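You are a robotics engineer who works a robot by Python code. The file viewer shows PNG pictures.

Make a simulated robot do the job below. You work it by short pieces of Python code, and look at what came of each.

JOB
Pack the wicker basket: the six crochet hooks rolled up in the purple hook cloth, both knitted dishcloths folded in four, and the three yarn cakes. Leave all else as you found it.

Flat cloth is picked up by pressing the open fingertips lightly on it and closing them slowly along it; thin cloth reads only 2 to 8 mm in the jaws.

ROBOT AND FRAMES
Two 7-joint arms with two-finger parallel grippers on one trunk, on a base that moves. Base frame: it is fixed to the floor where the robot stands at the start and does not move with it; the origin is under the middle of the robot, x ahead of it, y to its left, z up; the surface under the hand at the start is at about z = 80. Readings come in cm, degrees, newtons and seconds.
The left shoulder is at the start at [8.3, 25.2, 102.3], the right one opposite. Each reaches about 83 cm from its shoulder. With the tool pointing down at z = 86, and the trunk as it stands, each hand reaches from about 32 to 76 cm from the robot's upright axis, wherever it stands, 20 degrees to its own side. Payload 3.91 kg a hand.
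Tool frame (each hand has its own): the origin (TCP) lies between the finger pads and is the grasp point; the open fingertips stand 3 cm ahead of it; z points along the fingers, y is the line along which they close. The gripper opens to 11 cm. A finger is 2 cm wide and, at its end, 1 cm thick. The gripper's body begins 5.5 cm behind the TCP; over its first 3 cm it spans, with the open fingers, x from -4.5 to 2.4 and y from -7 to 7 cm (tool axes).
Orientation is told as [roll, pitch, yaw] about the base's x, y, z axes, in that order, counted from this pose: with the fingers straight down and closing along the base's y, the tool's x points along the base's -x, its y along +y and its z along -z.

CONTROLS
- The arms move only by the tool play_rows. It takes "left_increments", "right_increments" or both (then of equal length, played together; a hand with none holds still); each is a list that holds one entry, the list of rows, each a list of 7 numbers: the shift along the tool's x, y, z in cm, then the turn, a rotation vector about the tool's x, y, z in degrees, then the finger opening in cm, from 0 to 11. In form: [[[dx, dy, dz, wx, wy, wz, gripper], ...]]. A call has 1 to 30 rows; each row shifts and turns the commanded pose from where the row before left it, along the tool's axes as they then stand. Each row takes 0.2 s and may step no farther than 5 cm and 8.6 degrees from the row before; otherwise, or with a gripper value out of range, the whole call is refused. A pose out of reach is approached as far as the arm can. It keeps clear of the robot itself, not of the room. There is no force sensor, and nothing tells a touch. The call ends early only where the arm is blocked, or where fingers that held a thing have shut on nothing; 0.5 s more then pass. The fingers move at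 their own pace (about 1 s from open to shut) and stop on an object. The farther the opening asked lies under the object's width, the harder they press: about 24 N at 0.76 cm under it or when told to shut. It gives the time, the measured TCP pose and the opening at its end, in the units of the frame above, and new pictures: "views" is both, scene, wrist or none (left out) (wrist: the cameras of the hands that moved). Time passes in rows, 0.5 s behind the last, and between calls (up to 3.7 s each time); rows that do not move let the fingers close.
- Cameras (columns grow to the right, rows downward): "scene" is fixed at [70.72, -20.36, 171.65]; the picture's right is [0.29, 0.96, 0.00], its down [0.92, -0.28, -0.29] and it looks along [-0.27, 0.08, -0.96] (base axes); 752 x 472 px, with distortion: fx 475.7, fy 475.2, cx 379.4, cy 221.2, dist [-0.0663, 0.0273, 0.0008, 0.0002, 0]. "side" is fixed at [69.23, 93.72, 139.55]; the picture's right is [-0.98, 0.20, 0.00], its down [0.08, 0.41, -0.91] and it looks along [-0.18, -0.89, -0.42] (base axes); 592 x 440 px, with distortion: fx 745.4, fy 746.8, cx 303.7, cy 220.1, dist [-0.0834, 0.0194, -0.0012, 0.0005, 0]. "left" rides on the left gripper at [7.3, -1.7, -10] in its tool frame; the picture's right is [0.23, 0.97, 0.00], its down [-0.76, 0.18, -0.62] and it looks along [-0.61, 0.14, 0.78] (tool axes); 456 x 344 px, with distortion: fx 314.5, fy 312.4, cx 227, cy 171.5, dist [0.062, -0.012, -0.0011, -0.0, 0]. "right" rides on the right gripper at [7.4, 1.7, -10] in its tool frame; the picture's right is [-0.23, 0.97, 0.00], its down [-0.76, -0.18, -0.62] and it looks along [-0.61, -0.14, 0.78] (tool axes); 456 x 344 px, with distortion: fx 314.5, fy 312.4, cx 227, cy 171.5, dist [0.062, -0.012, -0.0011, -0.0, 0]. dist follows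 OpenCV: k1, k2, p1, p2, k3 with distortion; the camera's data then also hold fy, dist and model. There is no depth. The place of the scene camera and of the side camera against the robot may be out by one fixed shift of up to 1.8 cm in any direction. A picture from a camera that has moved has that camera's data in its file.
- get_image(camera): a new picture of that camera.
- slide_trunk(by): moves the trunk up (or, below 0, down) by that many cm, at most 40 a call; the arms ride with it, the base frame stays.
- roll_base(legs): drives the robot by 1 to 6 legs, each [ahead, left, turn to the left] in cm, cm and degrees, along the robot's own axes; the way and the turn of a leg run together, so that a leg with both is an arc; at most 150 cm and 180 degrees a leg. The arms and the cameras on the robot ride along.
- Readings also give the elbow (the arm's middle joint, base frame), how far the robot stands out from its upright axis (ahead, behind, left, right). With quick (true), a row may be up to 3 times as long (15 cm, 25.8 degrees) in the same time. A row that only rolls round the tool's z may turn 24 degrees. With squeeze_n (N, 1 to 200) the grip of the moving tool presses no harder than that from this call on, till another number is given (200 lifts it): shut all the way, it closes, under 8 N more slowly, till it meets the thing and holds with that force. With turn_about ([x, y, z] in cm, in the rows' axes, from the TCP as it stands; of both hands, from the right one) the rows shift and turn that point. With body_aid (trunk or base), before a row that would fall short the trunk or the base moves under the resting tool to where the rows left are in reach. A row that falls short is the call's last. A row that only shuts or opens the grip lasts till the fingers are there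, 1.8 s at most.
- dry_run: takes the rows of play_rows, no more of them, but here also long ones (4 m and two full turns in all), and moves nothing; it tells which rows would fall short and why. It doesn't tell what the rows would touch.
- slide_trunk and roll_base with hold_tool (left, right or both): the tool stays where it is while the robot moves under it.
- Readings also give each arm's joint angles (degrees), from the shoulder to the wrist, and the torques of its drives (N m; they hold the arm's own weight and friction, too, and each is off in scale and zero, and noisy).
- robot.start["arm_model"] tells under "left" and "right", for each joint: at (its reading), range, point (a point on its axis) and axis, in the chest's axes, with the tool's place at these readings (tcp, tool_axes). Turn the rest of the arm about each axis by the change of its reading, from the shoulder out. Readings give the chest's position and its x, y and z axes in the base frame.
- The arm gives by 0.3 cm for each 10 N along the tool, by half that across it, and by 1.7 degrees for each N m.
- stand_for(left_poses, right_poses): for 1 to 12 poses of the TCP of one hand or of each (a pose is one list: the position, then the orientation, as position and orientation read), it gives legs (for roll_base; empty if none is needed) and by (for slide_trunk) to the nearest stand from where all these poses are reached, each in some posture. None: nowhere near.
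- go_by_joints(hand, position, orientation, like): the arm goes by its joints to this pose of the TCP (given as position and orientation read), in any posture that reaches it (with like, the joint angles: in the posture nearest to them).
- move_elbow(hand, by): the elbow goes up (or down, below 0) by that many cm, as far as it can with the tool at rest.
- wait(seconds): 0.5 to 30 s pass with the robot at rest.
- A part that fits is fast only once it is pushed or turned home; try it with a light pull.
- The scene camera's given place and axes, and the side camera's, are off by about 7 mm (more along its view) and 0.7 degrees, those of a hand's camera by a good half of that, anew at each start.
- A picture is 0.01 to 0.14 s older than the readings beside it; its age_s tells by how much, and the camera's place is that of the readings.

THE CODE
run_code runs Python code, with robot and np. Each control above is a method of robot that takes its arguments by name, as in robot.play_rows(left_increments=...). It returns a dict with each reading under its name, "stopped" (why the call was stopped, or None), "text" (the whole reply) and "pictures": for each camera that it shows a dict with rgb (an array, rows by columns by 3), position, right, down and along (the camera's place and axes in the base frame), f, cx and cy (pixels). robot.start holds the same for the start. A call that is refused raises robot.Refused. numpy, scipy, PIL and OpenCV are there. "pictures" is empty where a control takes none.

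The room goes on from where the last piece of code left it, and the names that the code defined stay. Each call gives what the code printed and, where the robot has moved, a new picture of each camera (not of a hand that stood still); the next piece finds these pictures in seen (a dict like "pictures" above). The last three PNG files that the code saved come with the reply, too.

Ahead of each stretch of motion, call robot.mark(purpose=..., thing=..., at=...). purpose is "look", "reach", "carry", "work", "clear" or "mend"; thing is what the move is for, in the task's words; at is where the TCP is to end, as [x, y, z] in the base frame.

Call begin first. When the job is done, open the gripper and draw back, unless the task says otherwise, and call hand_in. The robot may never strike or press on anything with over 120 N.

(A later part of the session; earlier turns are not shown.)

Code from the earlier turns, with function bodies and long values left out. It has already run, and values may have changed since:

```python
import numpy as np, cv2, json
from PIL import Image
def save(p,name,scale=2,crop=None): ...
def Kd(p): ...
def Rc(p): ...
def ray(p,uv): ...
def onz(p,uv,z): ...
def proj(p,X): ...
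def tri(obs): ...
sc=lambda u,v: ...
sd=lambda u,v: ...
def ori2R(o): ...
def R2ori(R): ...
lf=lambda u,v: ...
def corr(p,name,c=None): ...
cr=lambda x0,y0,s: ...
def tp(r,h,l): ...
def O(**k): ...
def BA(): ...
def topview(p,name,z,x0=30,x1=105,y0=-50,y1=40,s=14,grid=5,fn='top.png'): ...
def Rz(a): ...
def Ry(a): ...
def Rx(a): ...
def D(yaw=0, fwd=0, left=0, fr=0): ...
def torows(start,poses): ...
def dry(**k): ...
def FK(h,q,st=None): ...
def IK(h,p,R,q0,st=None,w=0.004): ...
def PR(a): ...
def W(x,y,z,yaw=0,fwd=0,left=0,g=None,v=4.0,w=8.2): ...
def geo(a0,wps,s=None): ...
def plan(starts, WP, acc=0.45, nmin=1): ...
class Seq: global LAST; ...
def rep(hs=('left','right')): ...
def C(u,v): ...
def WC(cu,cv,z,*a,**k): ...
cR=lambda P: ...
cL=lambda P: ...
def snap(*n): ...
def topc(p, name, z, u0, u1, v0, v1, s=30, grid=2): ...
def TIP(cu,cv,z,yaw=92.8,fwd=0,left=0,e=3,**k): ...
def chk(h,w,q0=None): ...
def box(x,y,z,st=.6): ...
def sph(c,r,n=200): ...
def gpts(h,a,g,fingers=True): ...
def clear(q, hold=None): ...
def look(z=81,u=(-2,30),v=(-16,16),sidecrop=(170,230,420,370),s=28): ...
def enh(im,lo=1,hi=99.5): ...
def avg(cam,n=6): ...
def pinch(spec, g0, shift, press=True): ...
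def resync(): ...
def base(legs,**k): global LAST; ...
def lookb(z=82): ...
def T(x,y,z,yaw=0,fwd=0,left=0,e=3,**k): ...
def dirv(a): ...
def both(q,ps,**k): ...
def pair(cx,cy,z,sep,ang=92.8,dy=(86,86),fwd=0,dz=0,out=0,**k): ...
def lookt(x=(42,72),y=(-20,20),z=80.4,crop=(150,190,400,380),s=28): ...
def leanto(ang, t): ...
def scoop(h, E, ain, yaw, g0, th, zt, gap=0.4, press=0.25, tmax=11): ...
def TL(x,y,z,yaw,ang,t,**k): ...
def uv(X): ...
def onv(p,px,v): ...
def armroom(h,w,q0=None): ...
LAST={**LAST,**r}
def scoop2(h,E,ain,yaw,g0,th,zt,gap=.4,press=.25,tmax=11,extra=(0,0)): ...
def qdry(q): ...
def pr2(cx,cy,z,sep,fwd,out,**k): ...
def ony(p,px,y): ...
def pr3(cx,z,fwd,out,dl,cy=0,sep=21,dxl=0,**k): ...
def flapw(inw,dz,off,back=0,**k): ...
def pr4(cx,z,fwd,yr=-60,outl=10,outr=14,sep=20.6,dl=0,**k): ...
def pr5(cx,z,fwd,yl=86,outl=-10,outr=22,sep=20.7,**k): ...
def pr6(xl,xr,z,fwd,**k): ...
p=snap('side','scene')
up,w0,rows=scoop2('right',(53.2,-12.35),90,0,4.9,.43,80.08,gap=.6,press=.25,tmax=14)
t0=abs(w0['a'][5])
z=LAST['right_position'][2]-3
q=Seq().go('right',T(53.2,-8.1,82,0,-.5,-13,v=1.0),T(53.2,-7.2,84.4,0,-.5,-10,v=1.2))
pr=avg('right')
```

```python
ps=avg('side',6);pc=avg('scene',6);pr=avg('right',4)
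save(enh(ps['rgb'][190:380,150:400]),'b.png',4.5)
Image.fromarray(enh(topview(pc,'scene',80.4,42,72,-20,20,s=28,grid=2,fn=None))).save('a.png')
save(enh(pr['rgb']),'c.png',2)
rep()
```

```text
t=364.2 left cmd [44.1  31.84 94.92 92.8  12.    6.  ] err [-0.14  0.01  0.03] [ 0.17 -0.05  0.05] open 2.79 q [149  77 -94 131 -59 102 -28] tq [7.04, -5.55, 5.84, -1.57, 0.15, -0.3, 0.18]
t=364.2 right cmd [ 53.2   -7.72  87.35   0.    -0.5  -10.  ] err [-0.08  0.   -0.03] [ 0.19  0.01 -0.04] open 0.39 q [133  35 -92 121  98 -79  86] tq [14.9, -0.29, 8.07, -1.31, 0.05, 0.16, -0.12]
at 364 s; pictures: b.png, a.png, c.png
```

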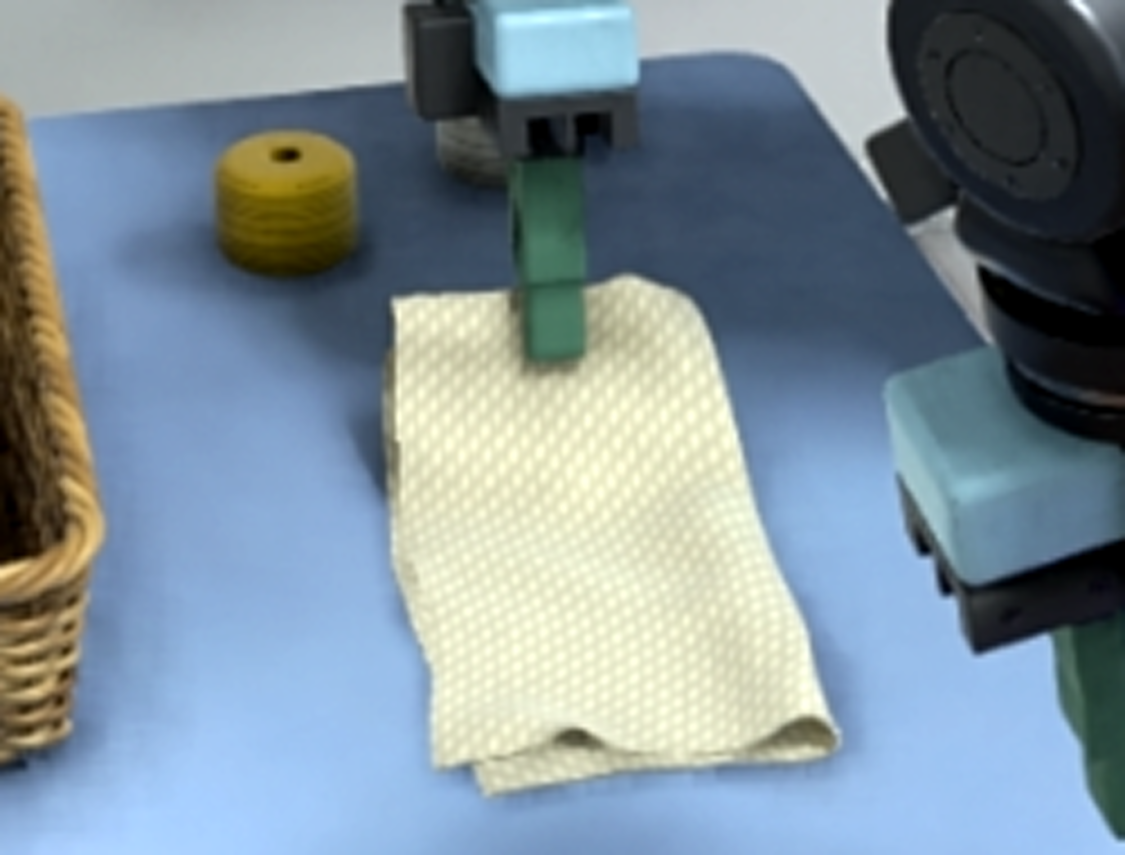

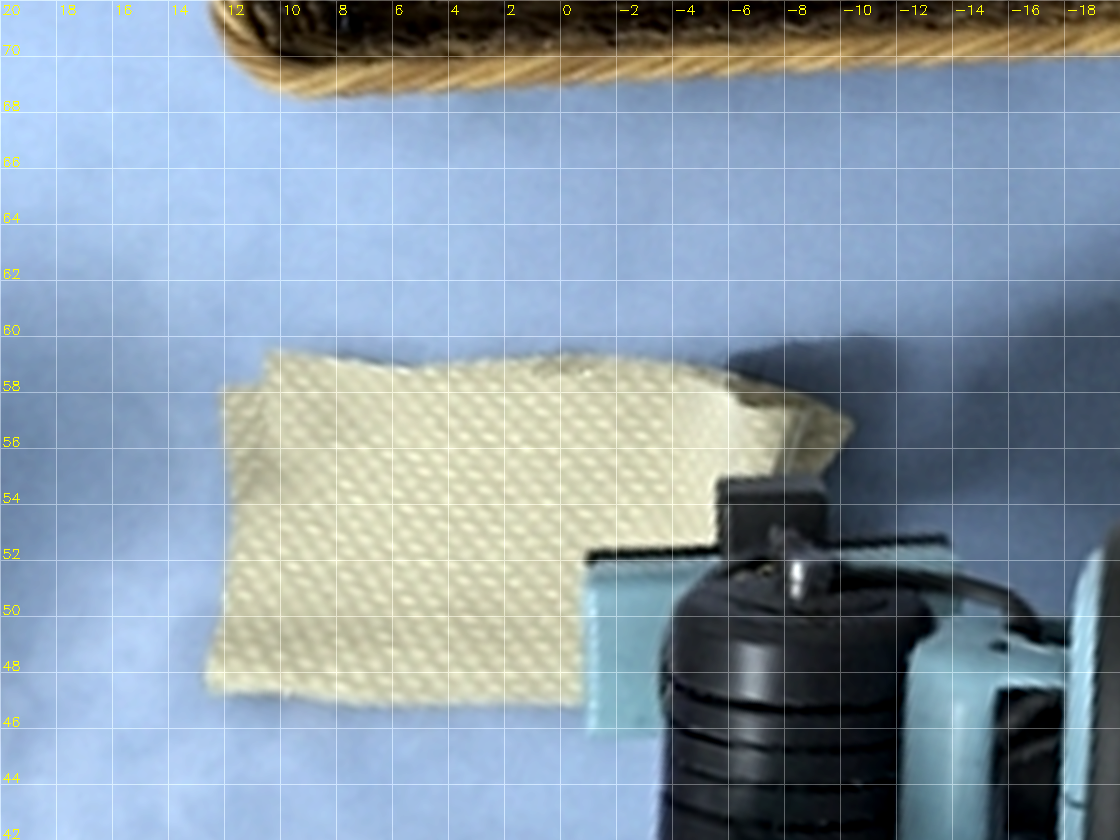

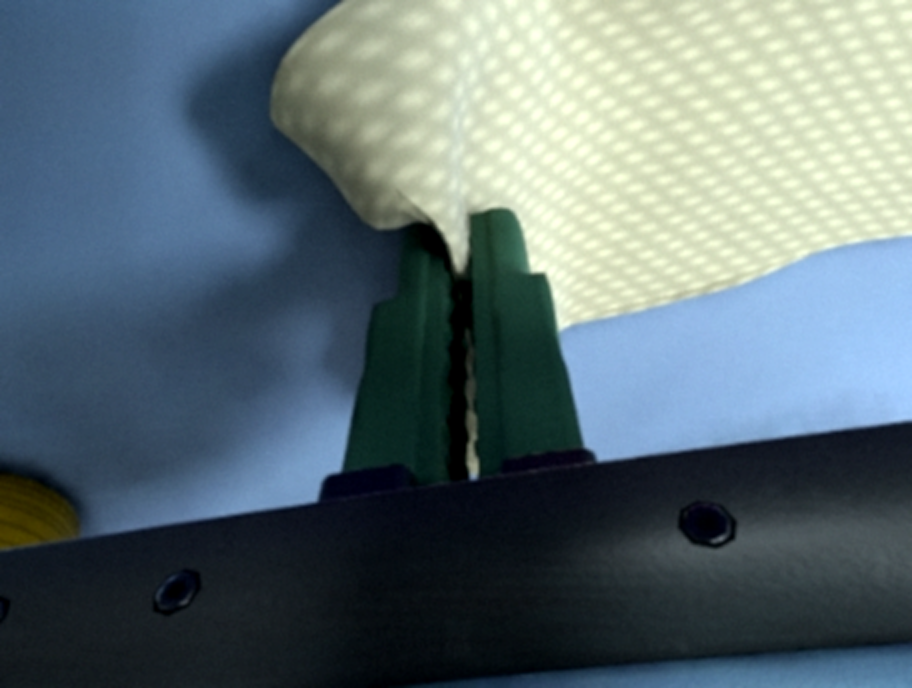

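```python
q=Seq().go('right',T(53.2,-5.0,86.7,0,0,-6,v=1.2),T(53.2,-1.5,88.1,0,0,-1,v=1.3),T(53.2,2.5,87.8,0,0,5,v=1.3),T(53.2,5.9,85.6,0,0,10,v=1.2),T(53.2,7.5,82.7,0,0,12,v=.9))
ok,txt=qdry(q);print(ok,txt);print(clear(q))
if ok:
    robot.mark(purpose='work',thing='beige knitted dishcloth (second fold)',at=[53.2,8.1,85.6])
    q.run(squeeze_n=24)
    p=lookt()
    save(enh(snap('right')['right']['rgb']),'c.png',2)
```

```text
True dry 18 every row is in reach

hands apart min 6.4 at row 17; lowest left 91.4 right 82.4
[np.float64(26.555816676077157), np.float64(25.36855013791772), np.float64(24.093135522633624), np.float64(22.673892059926743), np.float64(21.21416844343908), np.float64(19.71431581917579), np.float64(18.205155804050882), np.float64(16.72832046314918), np.float64(15.298474977344373), np.float64(13.944902550766717), np.float64(12.429006033096083), np.float64(10.907613676389094), np.float64(9.54966001769553), np.float64(8.441716472693175), np.float64(7.695998790145394), np.float64(7.102892995912641), np.float64(6.64428591348964), np.float64(6.42474366439345)]
t=368.2 right cmd [53.17  8.12 85.63  0.    0.   12.  ] err [-0.06 -0.01 -0.05] [-0.01  0.08 -0.16] open 0.37 q [137  -6 -99  88 103 -92  92] tq [16.4, 1.68, 7.84, -1.86, -0.05, -0.18, -0.06]
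at 369 s; pictures: scene, right, side, b.png, a.png, c.png
```

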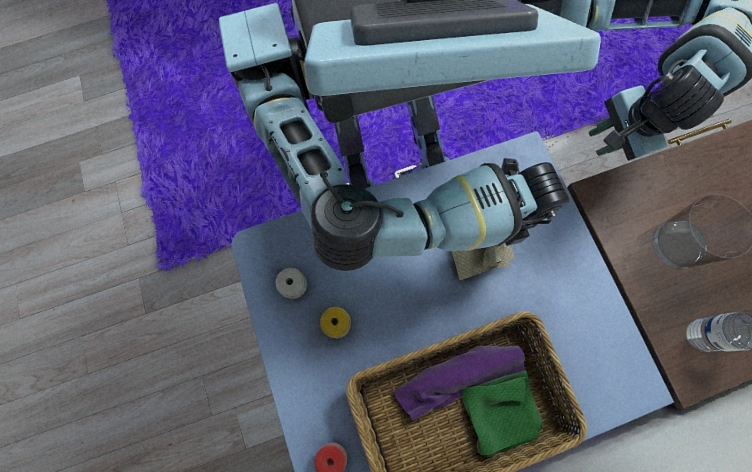

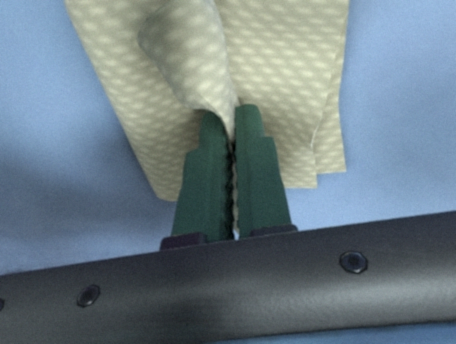

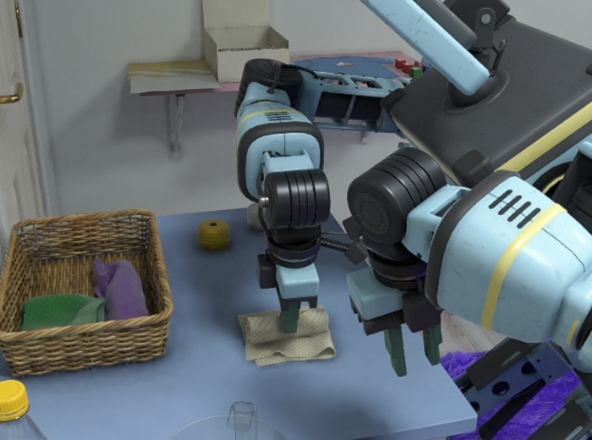

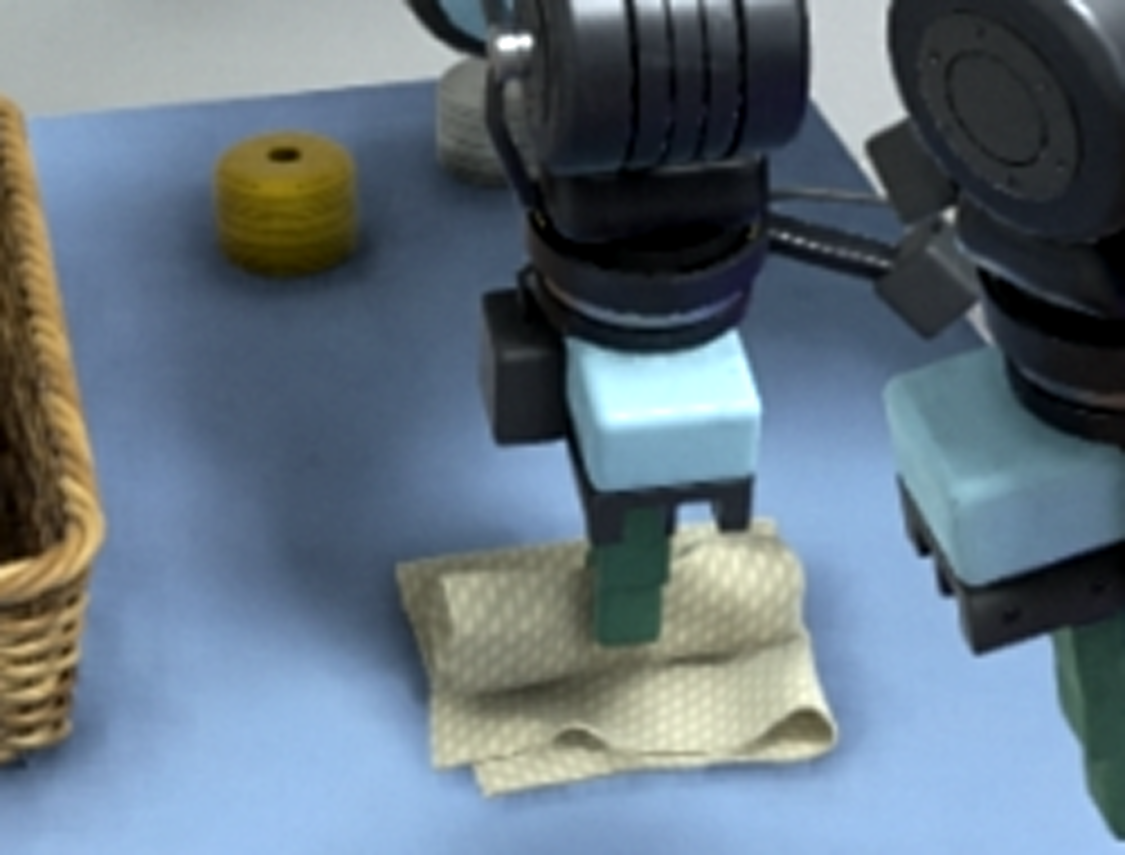

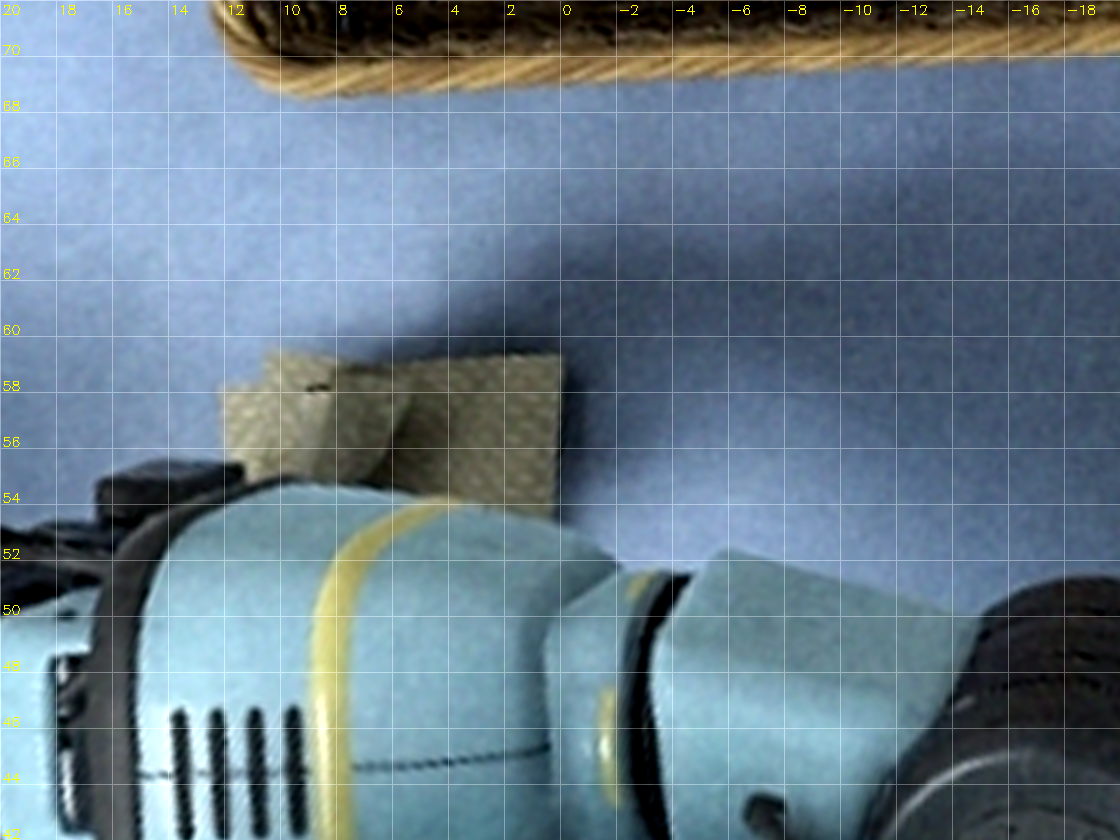

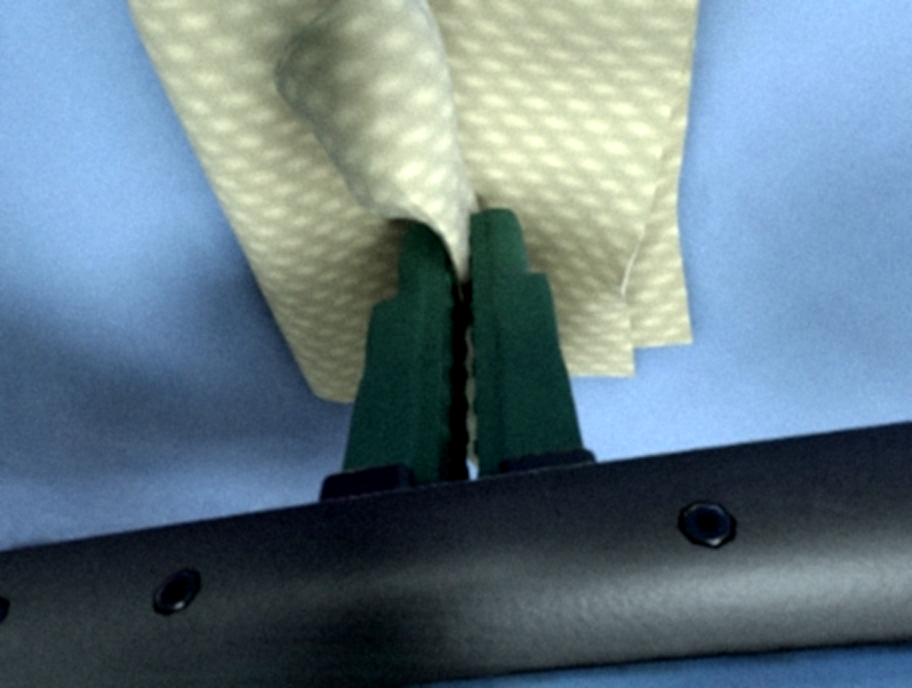

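```python
q=Seq().go('right',T(53.2,7.9,83.0,0,0,12,g=2.2,v=.25),T(53.2,8.2,85.0,0,0,9,g=4,v=.8),T(53.2,6.0,87.5,0,0,3,g=6,v=1.4))
ok,txt=qdry(q);print(ok,txt);clear(q)
if ok:
    robot.mark(purpose='clear',thing='beige knitted dishcloth',at=[53.2,6.2,90.5])
    q.run(squeeze_n=24)
    p=lookt()
    save(enh(snap('right')['right']['rgb']),'c.png',2)
```

```text
True dry 8 every row is in reach

hands apart min 6.0 at row 1; lowest left 91.4 right 82.4
t=370.7 right cmd [53.19  6.16 90.5   0.    0.    3.  ] err [-0.11 -0.02  0.  ] [ 0.1  -0.05 -0.  ] open 6.02 q [139   3 -93  96 104 -89  93] tq [15.7, 1.23, 7.49, -2.3, 0.09, -0.13, -0.12]
at 371 s; pictures: scene, right, side, b.png, a.png, c.png
```

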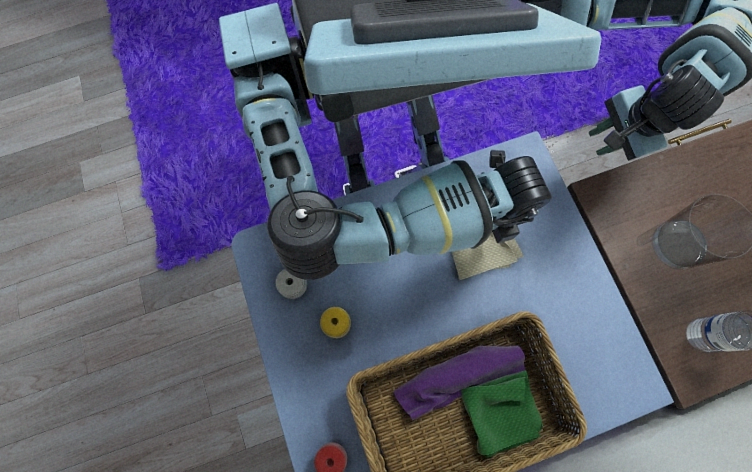

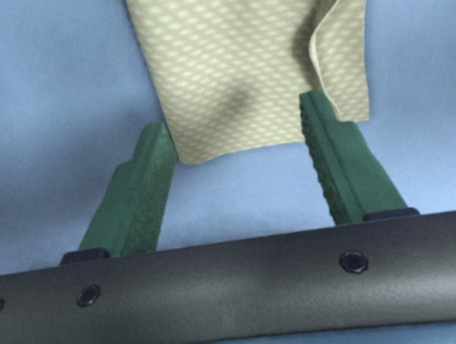

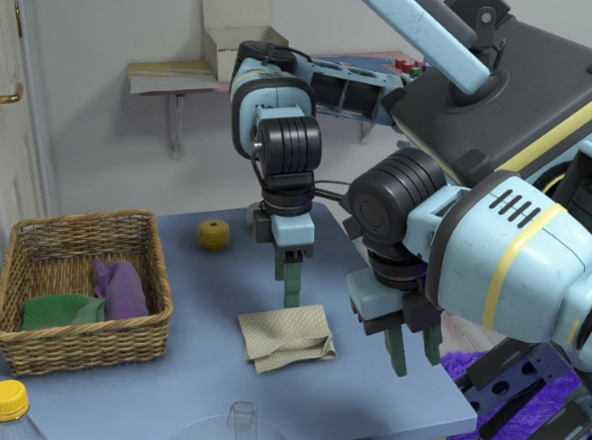

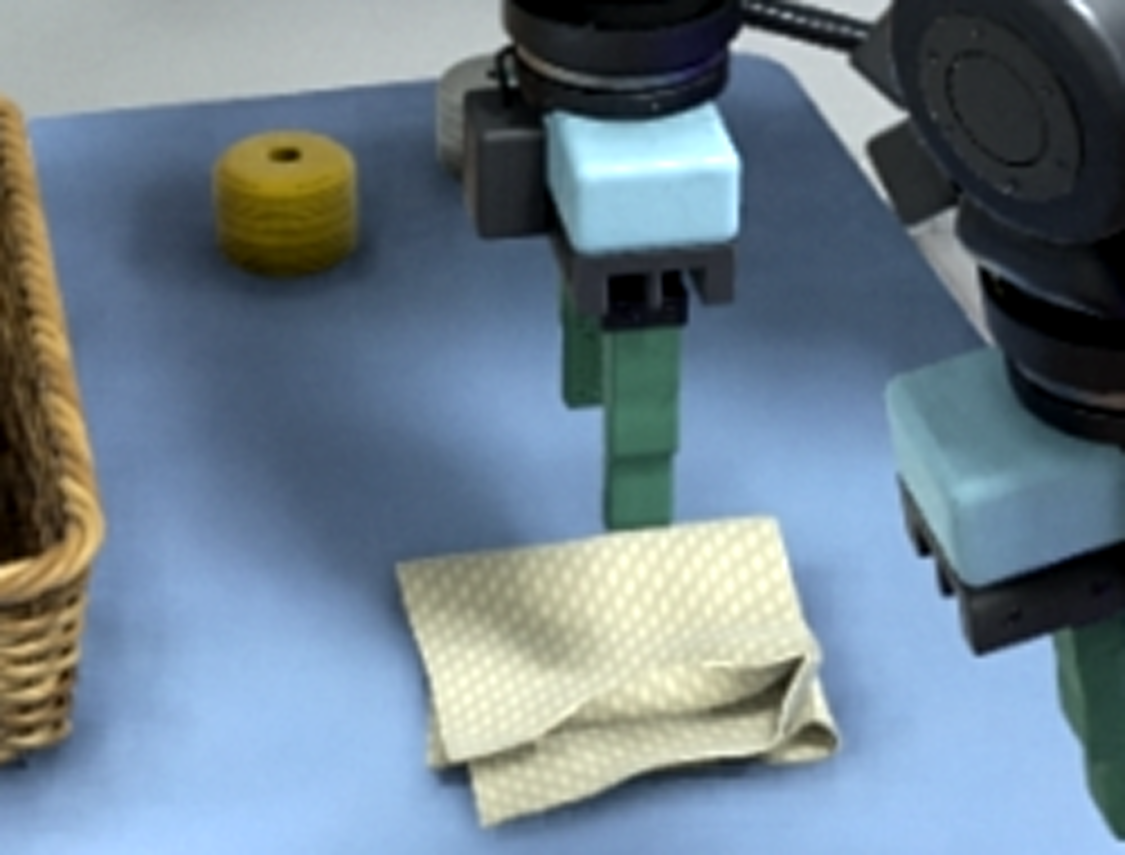

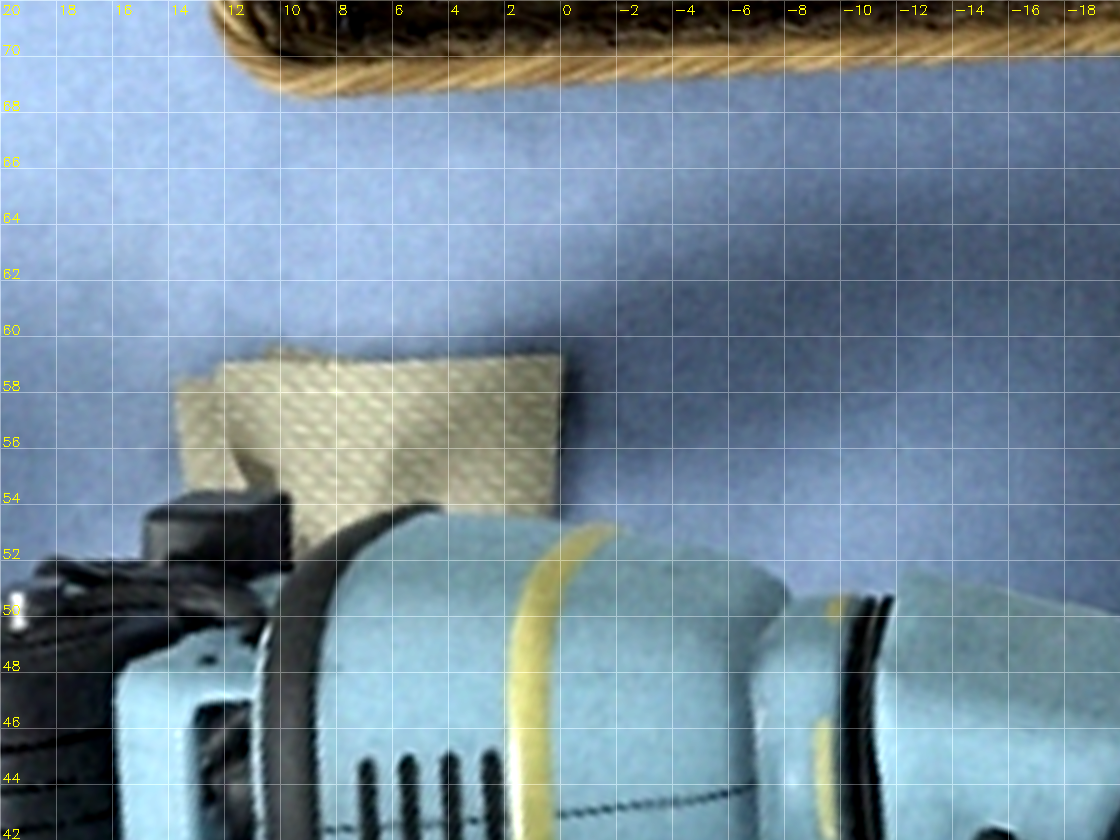

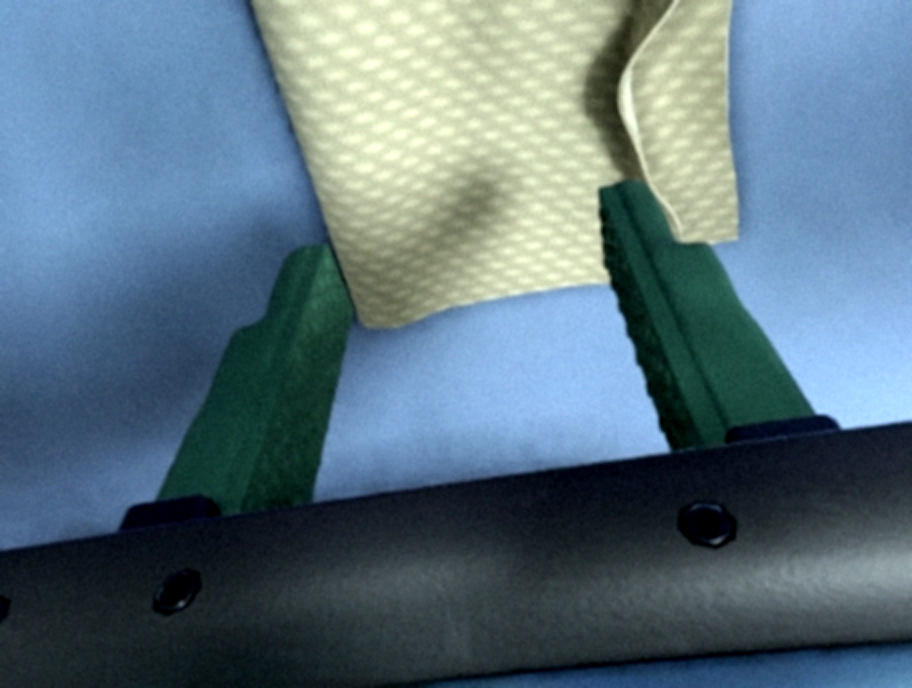

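```python
ps=avg('side',6);pc=avg('scene',6);pr=avg('right',4)
Image.fromarray(enh(topview(pr,'right',81.0,44,62,-4,16,s=45,grid=2,fn=None))).save('a.png')
Image.fromarray(enh(topview(ps,'side',81.0,44,62,-4,16,s=45,grid=2,fn=None))).save('b.png')
Image.fromarray(enh(topc(pc,'scene',82,29,57,-22,16,s=28))).save('c.png')
```

```text
at 371 s; pictures: a.png, b.png, c.png
```

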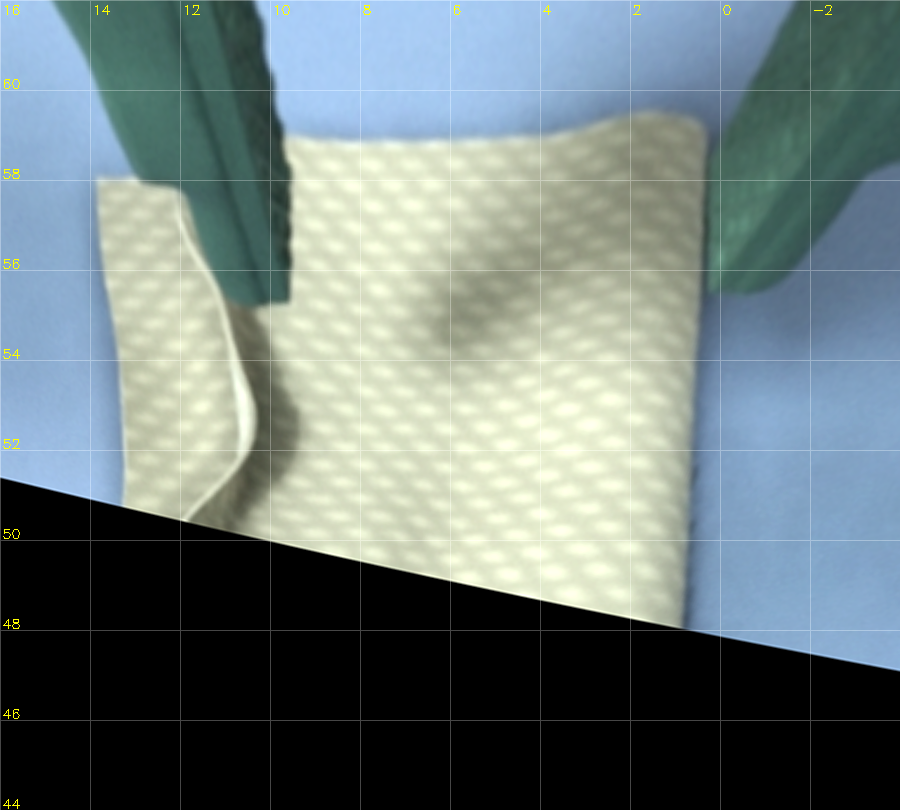

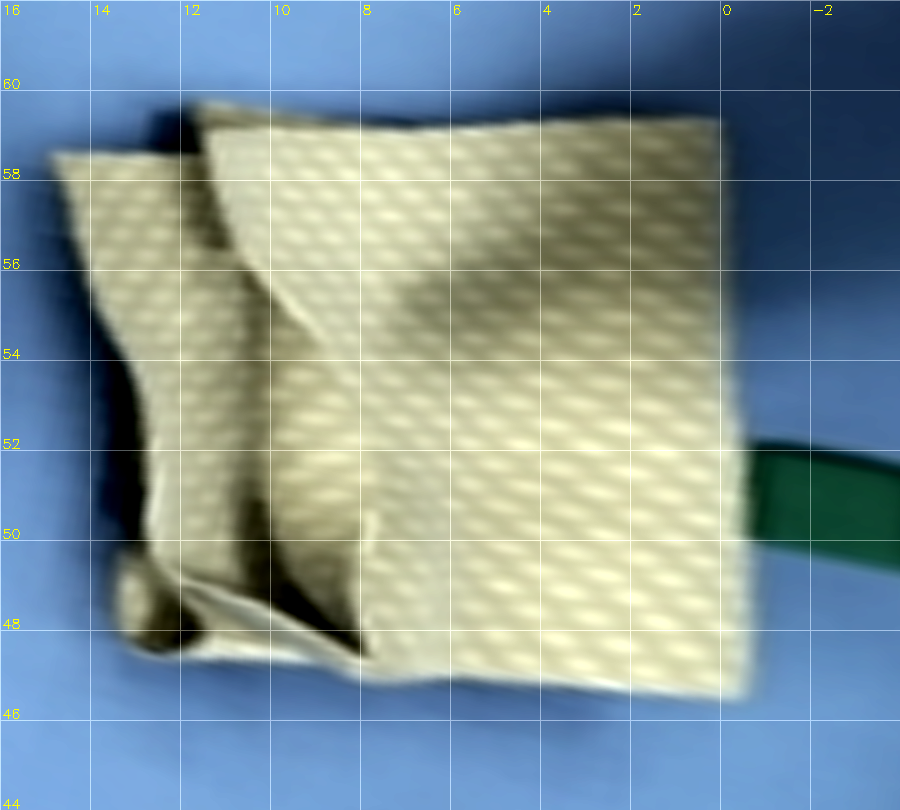

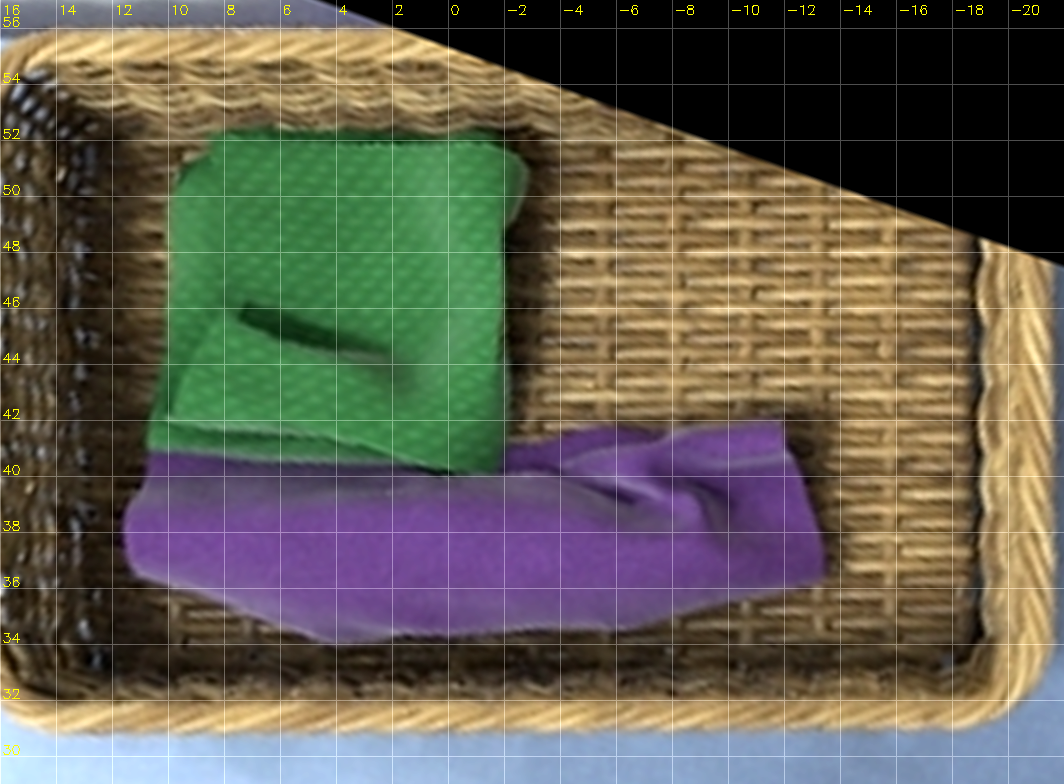

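```python
import linecache
fn=scoop2.__code__.co_filename;print(fn)
import re
pat=re.sub(r'\d+',r'(\\d+)',re.escape(fn))
ks=[k for k in linecache.cache if re.fullmatch(pat,k)]
print(len(ks))
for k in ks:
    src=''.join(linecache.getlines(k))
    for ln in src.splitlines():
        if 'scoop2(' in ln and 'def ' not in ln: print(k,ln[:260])
```

```text
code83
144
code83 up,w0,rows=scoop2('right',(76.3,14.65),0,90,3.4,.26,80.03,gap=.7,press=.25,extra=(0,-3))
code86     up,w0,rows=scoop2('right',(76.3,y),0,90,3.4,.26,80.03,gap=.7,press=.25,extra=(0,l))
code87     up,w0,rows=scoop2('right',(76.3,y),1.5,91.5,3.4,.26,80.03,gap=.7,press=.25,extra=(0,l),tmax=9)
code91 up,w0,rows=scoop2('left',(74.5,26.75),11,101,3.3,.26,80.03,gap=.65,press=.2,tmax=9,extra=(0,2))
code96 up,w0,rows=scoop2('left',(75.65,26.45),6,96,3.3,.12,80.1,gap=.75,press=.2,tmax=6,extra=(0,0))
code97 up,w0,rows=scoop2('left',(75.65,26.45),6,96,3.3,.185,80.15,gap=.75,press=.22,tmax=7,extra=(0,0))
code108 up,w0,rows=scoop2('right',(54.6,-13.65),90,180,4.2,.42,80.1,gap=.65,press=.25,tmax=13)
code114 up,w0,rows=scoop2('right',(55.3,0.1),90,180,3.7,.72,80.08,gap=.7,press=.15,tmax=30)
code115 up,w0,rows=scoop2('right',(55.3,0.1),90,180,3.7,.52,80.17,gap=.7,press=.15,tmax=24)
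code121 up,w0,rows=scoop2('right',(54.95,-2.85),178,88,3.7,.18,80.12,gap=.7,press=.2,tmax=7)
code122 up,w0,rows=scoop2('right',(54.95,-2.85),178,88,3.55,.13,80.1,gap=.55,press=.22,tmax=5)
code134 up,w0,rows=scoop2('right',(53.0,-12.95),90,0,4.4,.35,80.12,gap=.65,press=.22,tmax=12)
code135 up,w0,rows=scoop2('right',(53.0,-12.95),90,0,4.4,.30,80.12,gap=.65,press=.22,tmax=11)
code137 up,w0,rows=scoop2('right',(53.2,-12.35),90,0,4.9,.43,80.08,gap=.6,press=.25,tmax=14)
at 371 s; pictures: none, as the robot has not moved
```

```python
up,w0,rows=scoop2('right',(53.1,0.5),88,-2,5.45,.72,80.08,gap=.75,press=.22,tmax=16)
print(w0['a'],rows[-1])
up['a'][2]+=1.2
q=Seq().go('right',up,w0)
ok,txt=qdry(q);print(txt);assert ok and min(clear(q))>1
robot.mark(purpose='reach',thing='fold of the beige dishcloth, folded in four',at=w0['a'][:3].round(1).tolist())
q.run()
pr=avg('right');save(enh(pr['rgb']),'c.png',2.4)
p=snap('side');save(enh(p['side']['rgb'][250:390,200:360]),'b.png',6)
```

```text
[53.16  2.13 83.24 -2.   -0.55 -6.55] (array([ 53.23,   4.12,  83.37,  -2.  ,  -1.34, -15.94]), 0.0)
dry 8 every row is in reach

hands apart min 12.5 at row 0; lowest left 91.4 right 79.8
t=372.7 right cmd [53.16  2.13 83.24 -2.   -0.55 -6.55] err [-0.09  0.01  0.24] [-0.18 -0.29  0.07] open 5.41 q [131  15 -97 109  93 -76  96] tq [13.82, -0.22, 5.64, -0.55, 0.04, 0.3, -0.05]
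at 373 s; pictures: scene, right, side, c.png, b.png
```

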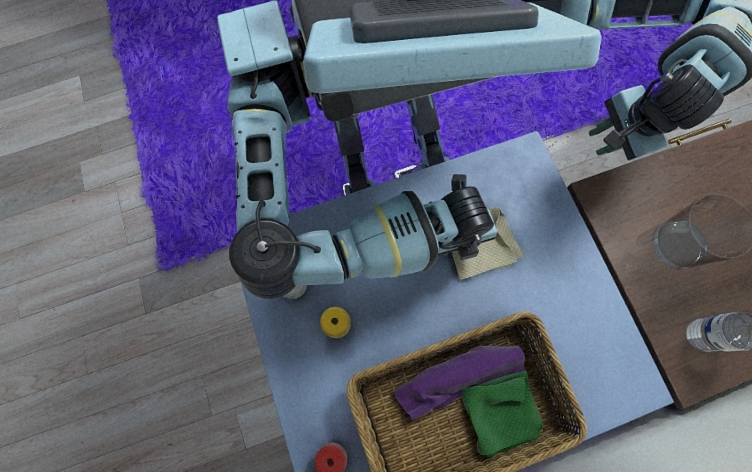

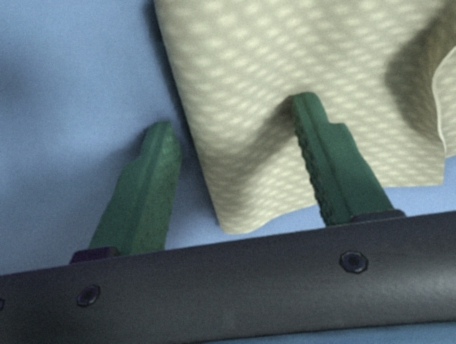

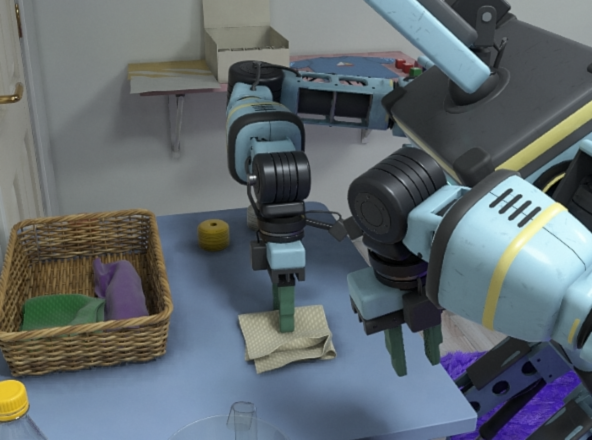

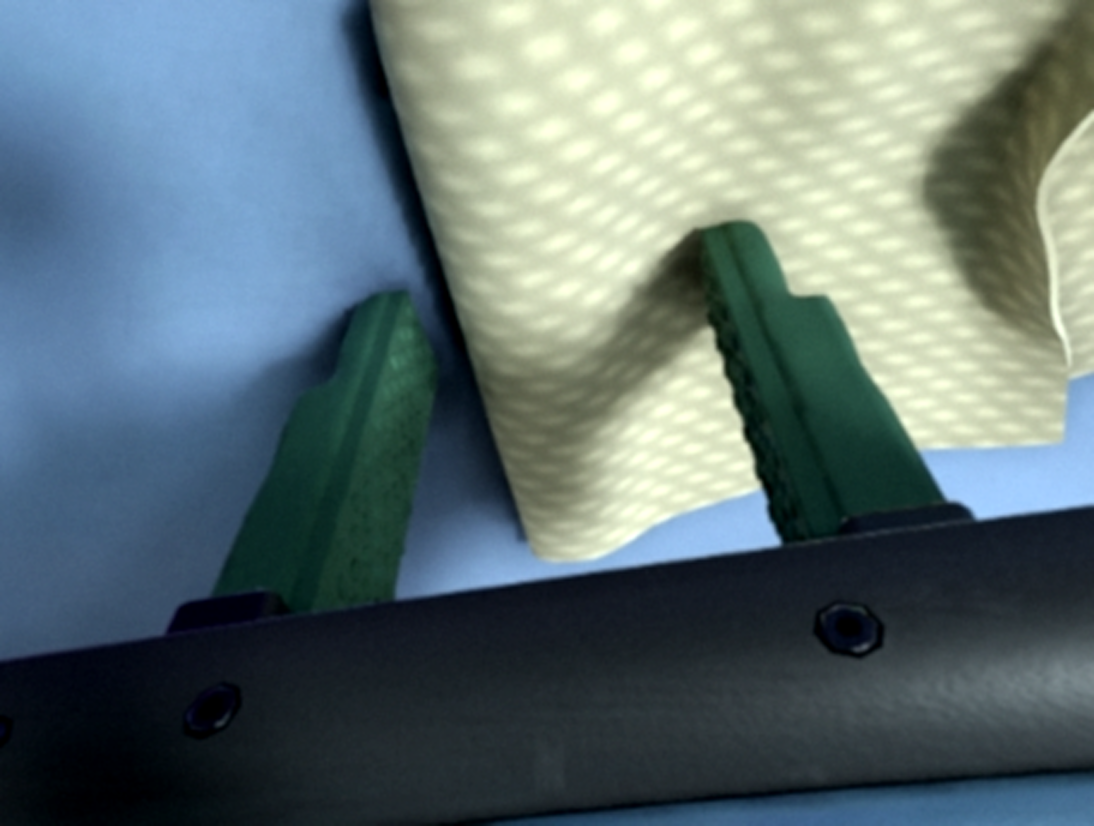

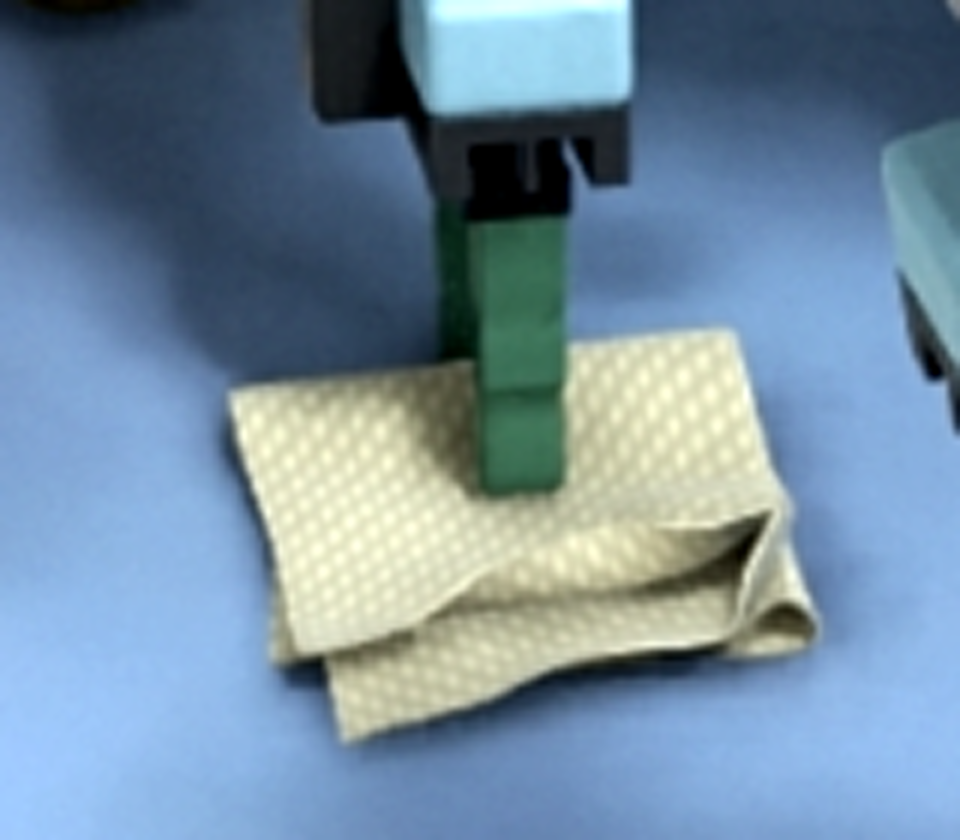

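```python
up,w0,rows=scoop2('right',(53.1,0.5),88,-2,5.45,.62,80.08,gap=.75,press=.23,tmax=16)
print([g for a,g in rows])
robot.mark(purpose='reach',thing='fold of the beige dishcloth, folded in four',at=rows[-1][0][:3].round(1).tolist())
q=Seq();q.r['right']=rows[:5]
q.run(squeeze_n=24)
pr=avg('right');save(enh(pr['rgb']),'c.png',2.4)
p=snap('side');save(enh(p['side']['rgb'][250:390,200:360]),'b.png',6)
```

```text
[4.95, 4.45, 3.95, 3.45, 2.95, 2.45, 1.9500000000000002, 1.4500000000000002, 0.9500000000000002, 0.4500000000000002, 0.0, 0.0, 0.0]
t=374.0 right cmd [ 53.2    3.34  83.17  -2.    -0.85 -10.15] err [-0.13 -0.18  0.27] [-0.79 -0.17 -0.18] open 2.91 q [130  15 -96 109  92 -74  96] tq [13.68, -0.94, 7.31, -0.64, -0.47, 1.54, -0.11]
at 374 s; pictures: scene, right, side, c.png, b.png
```

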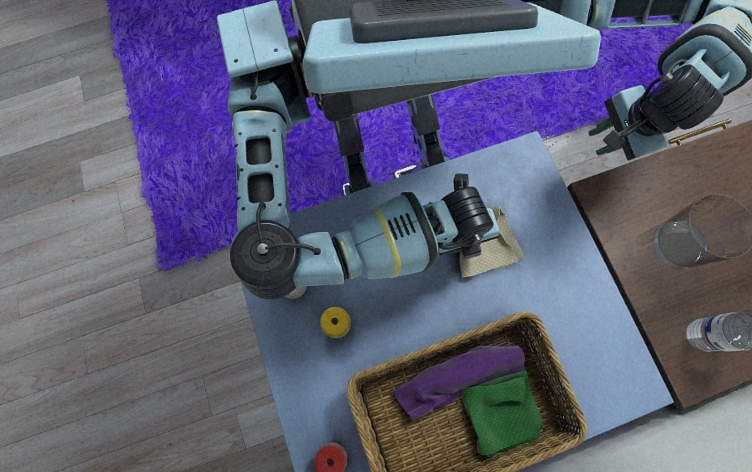

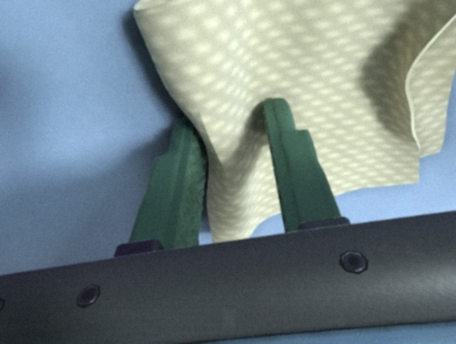

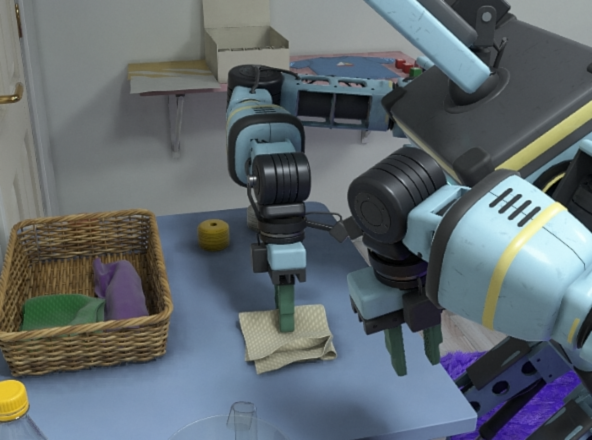

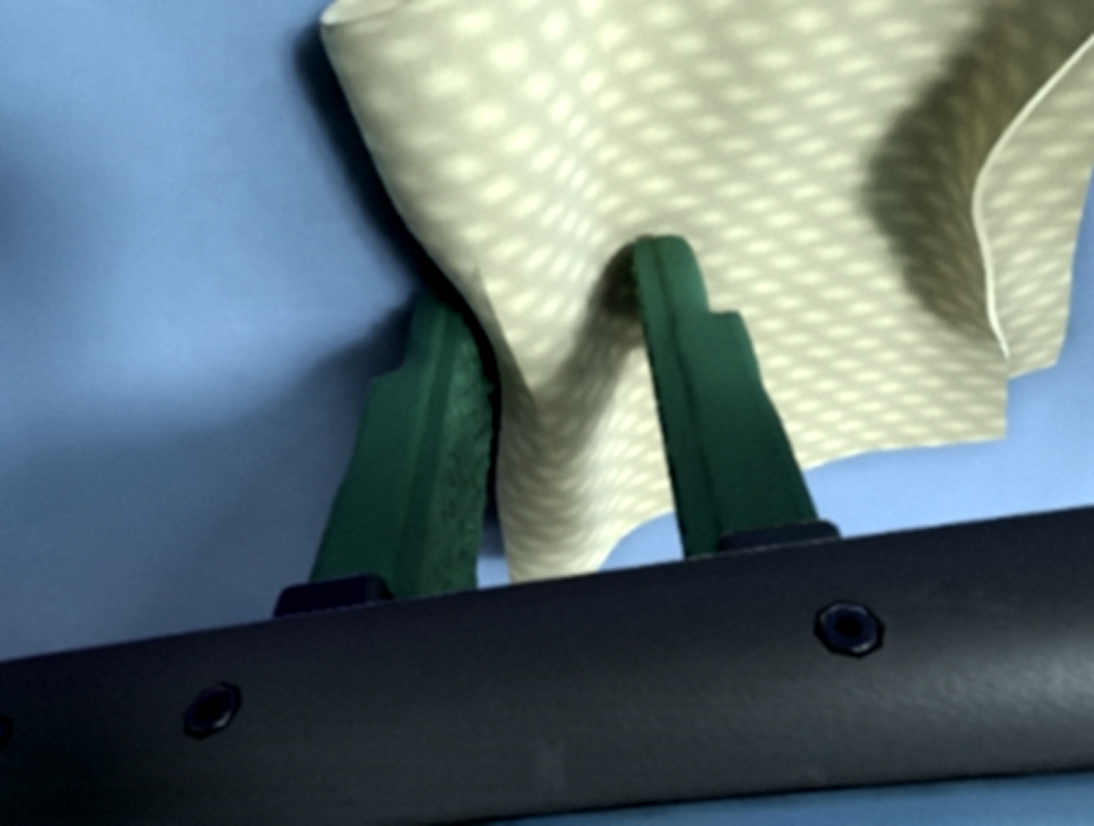

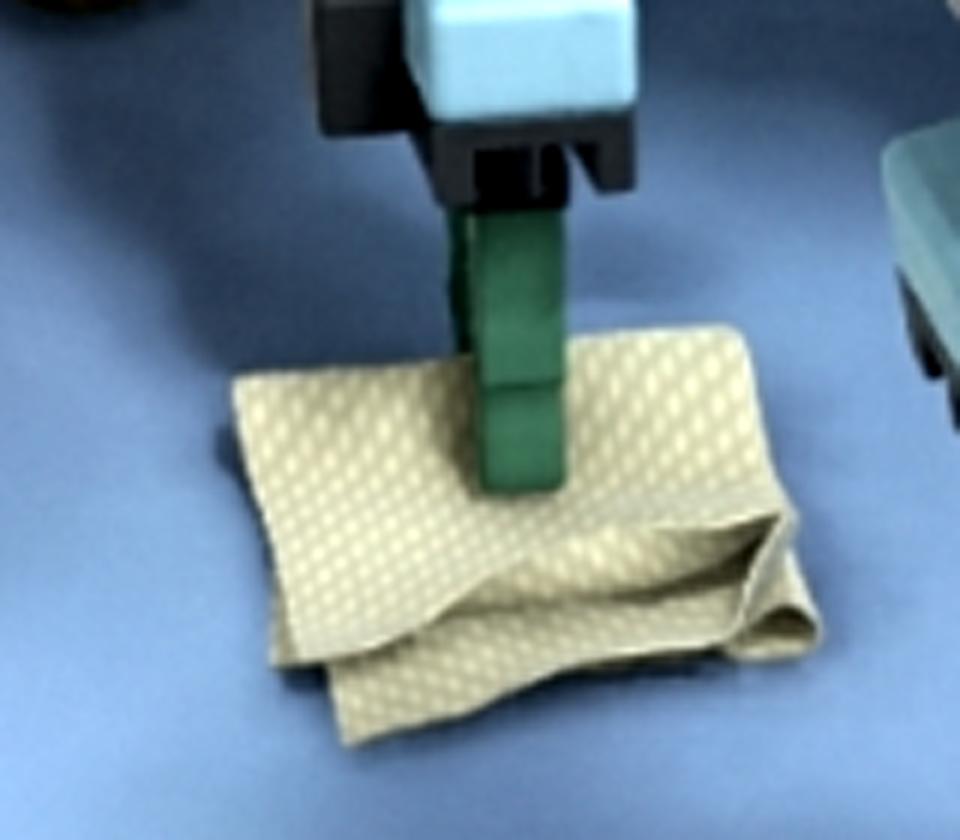

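```python
q=Seq();q.r['right']=rows[5:]
q.run(squeeze_n=24)
assert LAST['right_opening']>0.1
robot.mark(purpose='carry',thing='beige dishcloth, folded in four, to the basket',at=[*C(46.3,-10).round(1).tolist(),86.0])
q=Seq().go('right',T(53.2,5.2,82.6,-2,-1,-16,v=1.0),T(53.3,6.2,86,-1,-1,-16,v=1.4))
assert q.dry()
q.run()
pr=avg('right');save(enh(pr['rgb']),'c.png',2.4)
p=snap('side');save(enh(p['side']['rgb'][240:390,200:360]),'b.png',6)
```

```text
t=380.5 right cmd [ 53.23   4.12  83.26  -2.    -1.34 -15.94] err [-0.08  0.05  0.1 ] [0.4  0.01 0.12] open 0.7 q [127  17 -95 110  90 -69  96] tq [14.84, -0.43, 6.63, -0.15, 0.03, 0.31, -0.05]
dry 6 every row is in reach
t=382.1 right cmd [ 53.29   5.37  88.88  -1.    -1.   -16.  ] err [-0.14  0.04 -0.08] [0.27 0.05 0.15] open 0.44 q [133  15 -90 108  97 -73  94] tq [16.56, 0.93, 8.29, -0.94, -0.08, 0.38, -0.07]
at 382 s; pictures: scene, right, side, c.png, b.png
```

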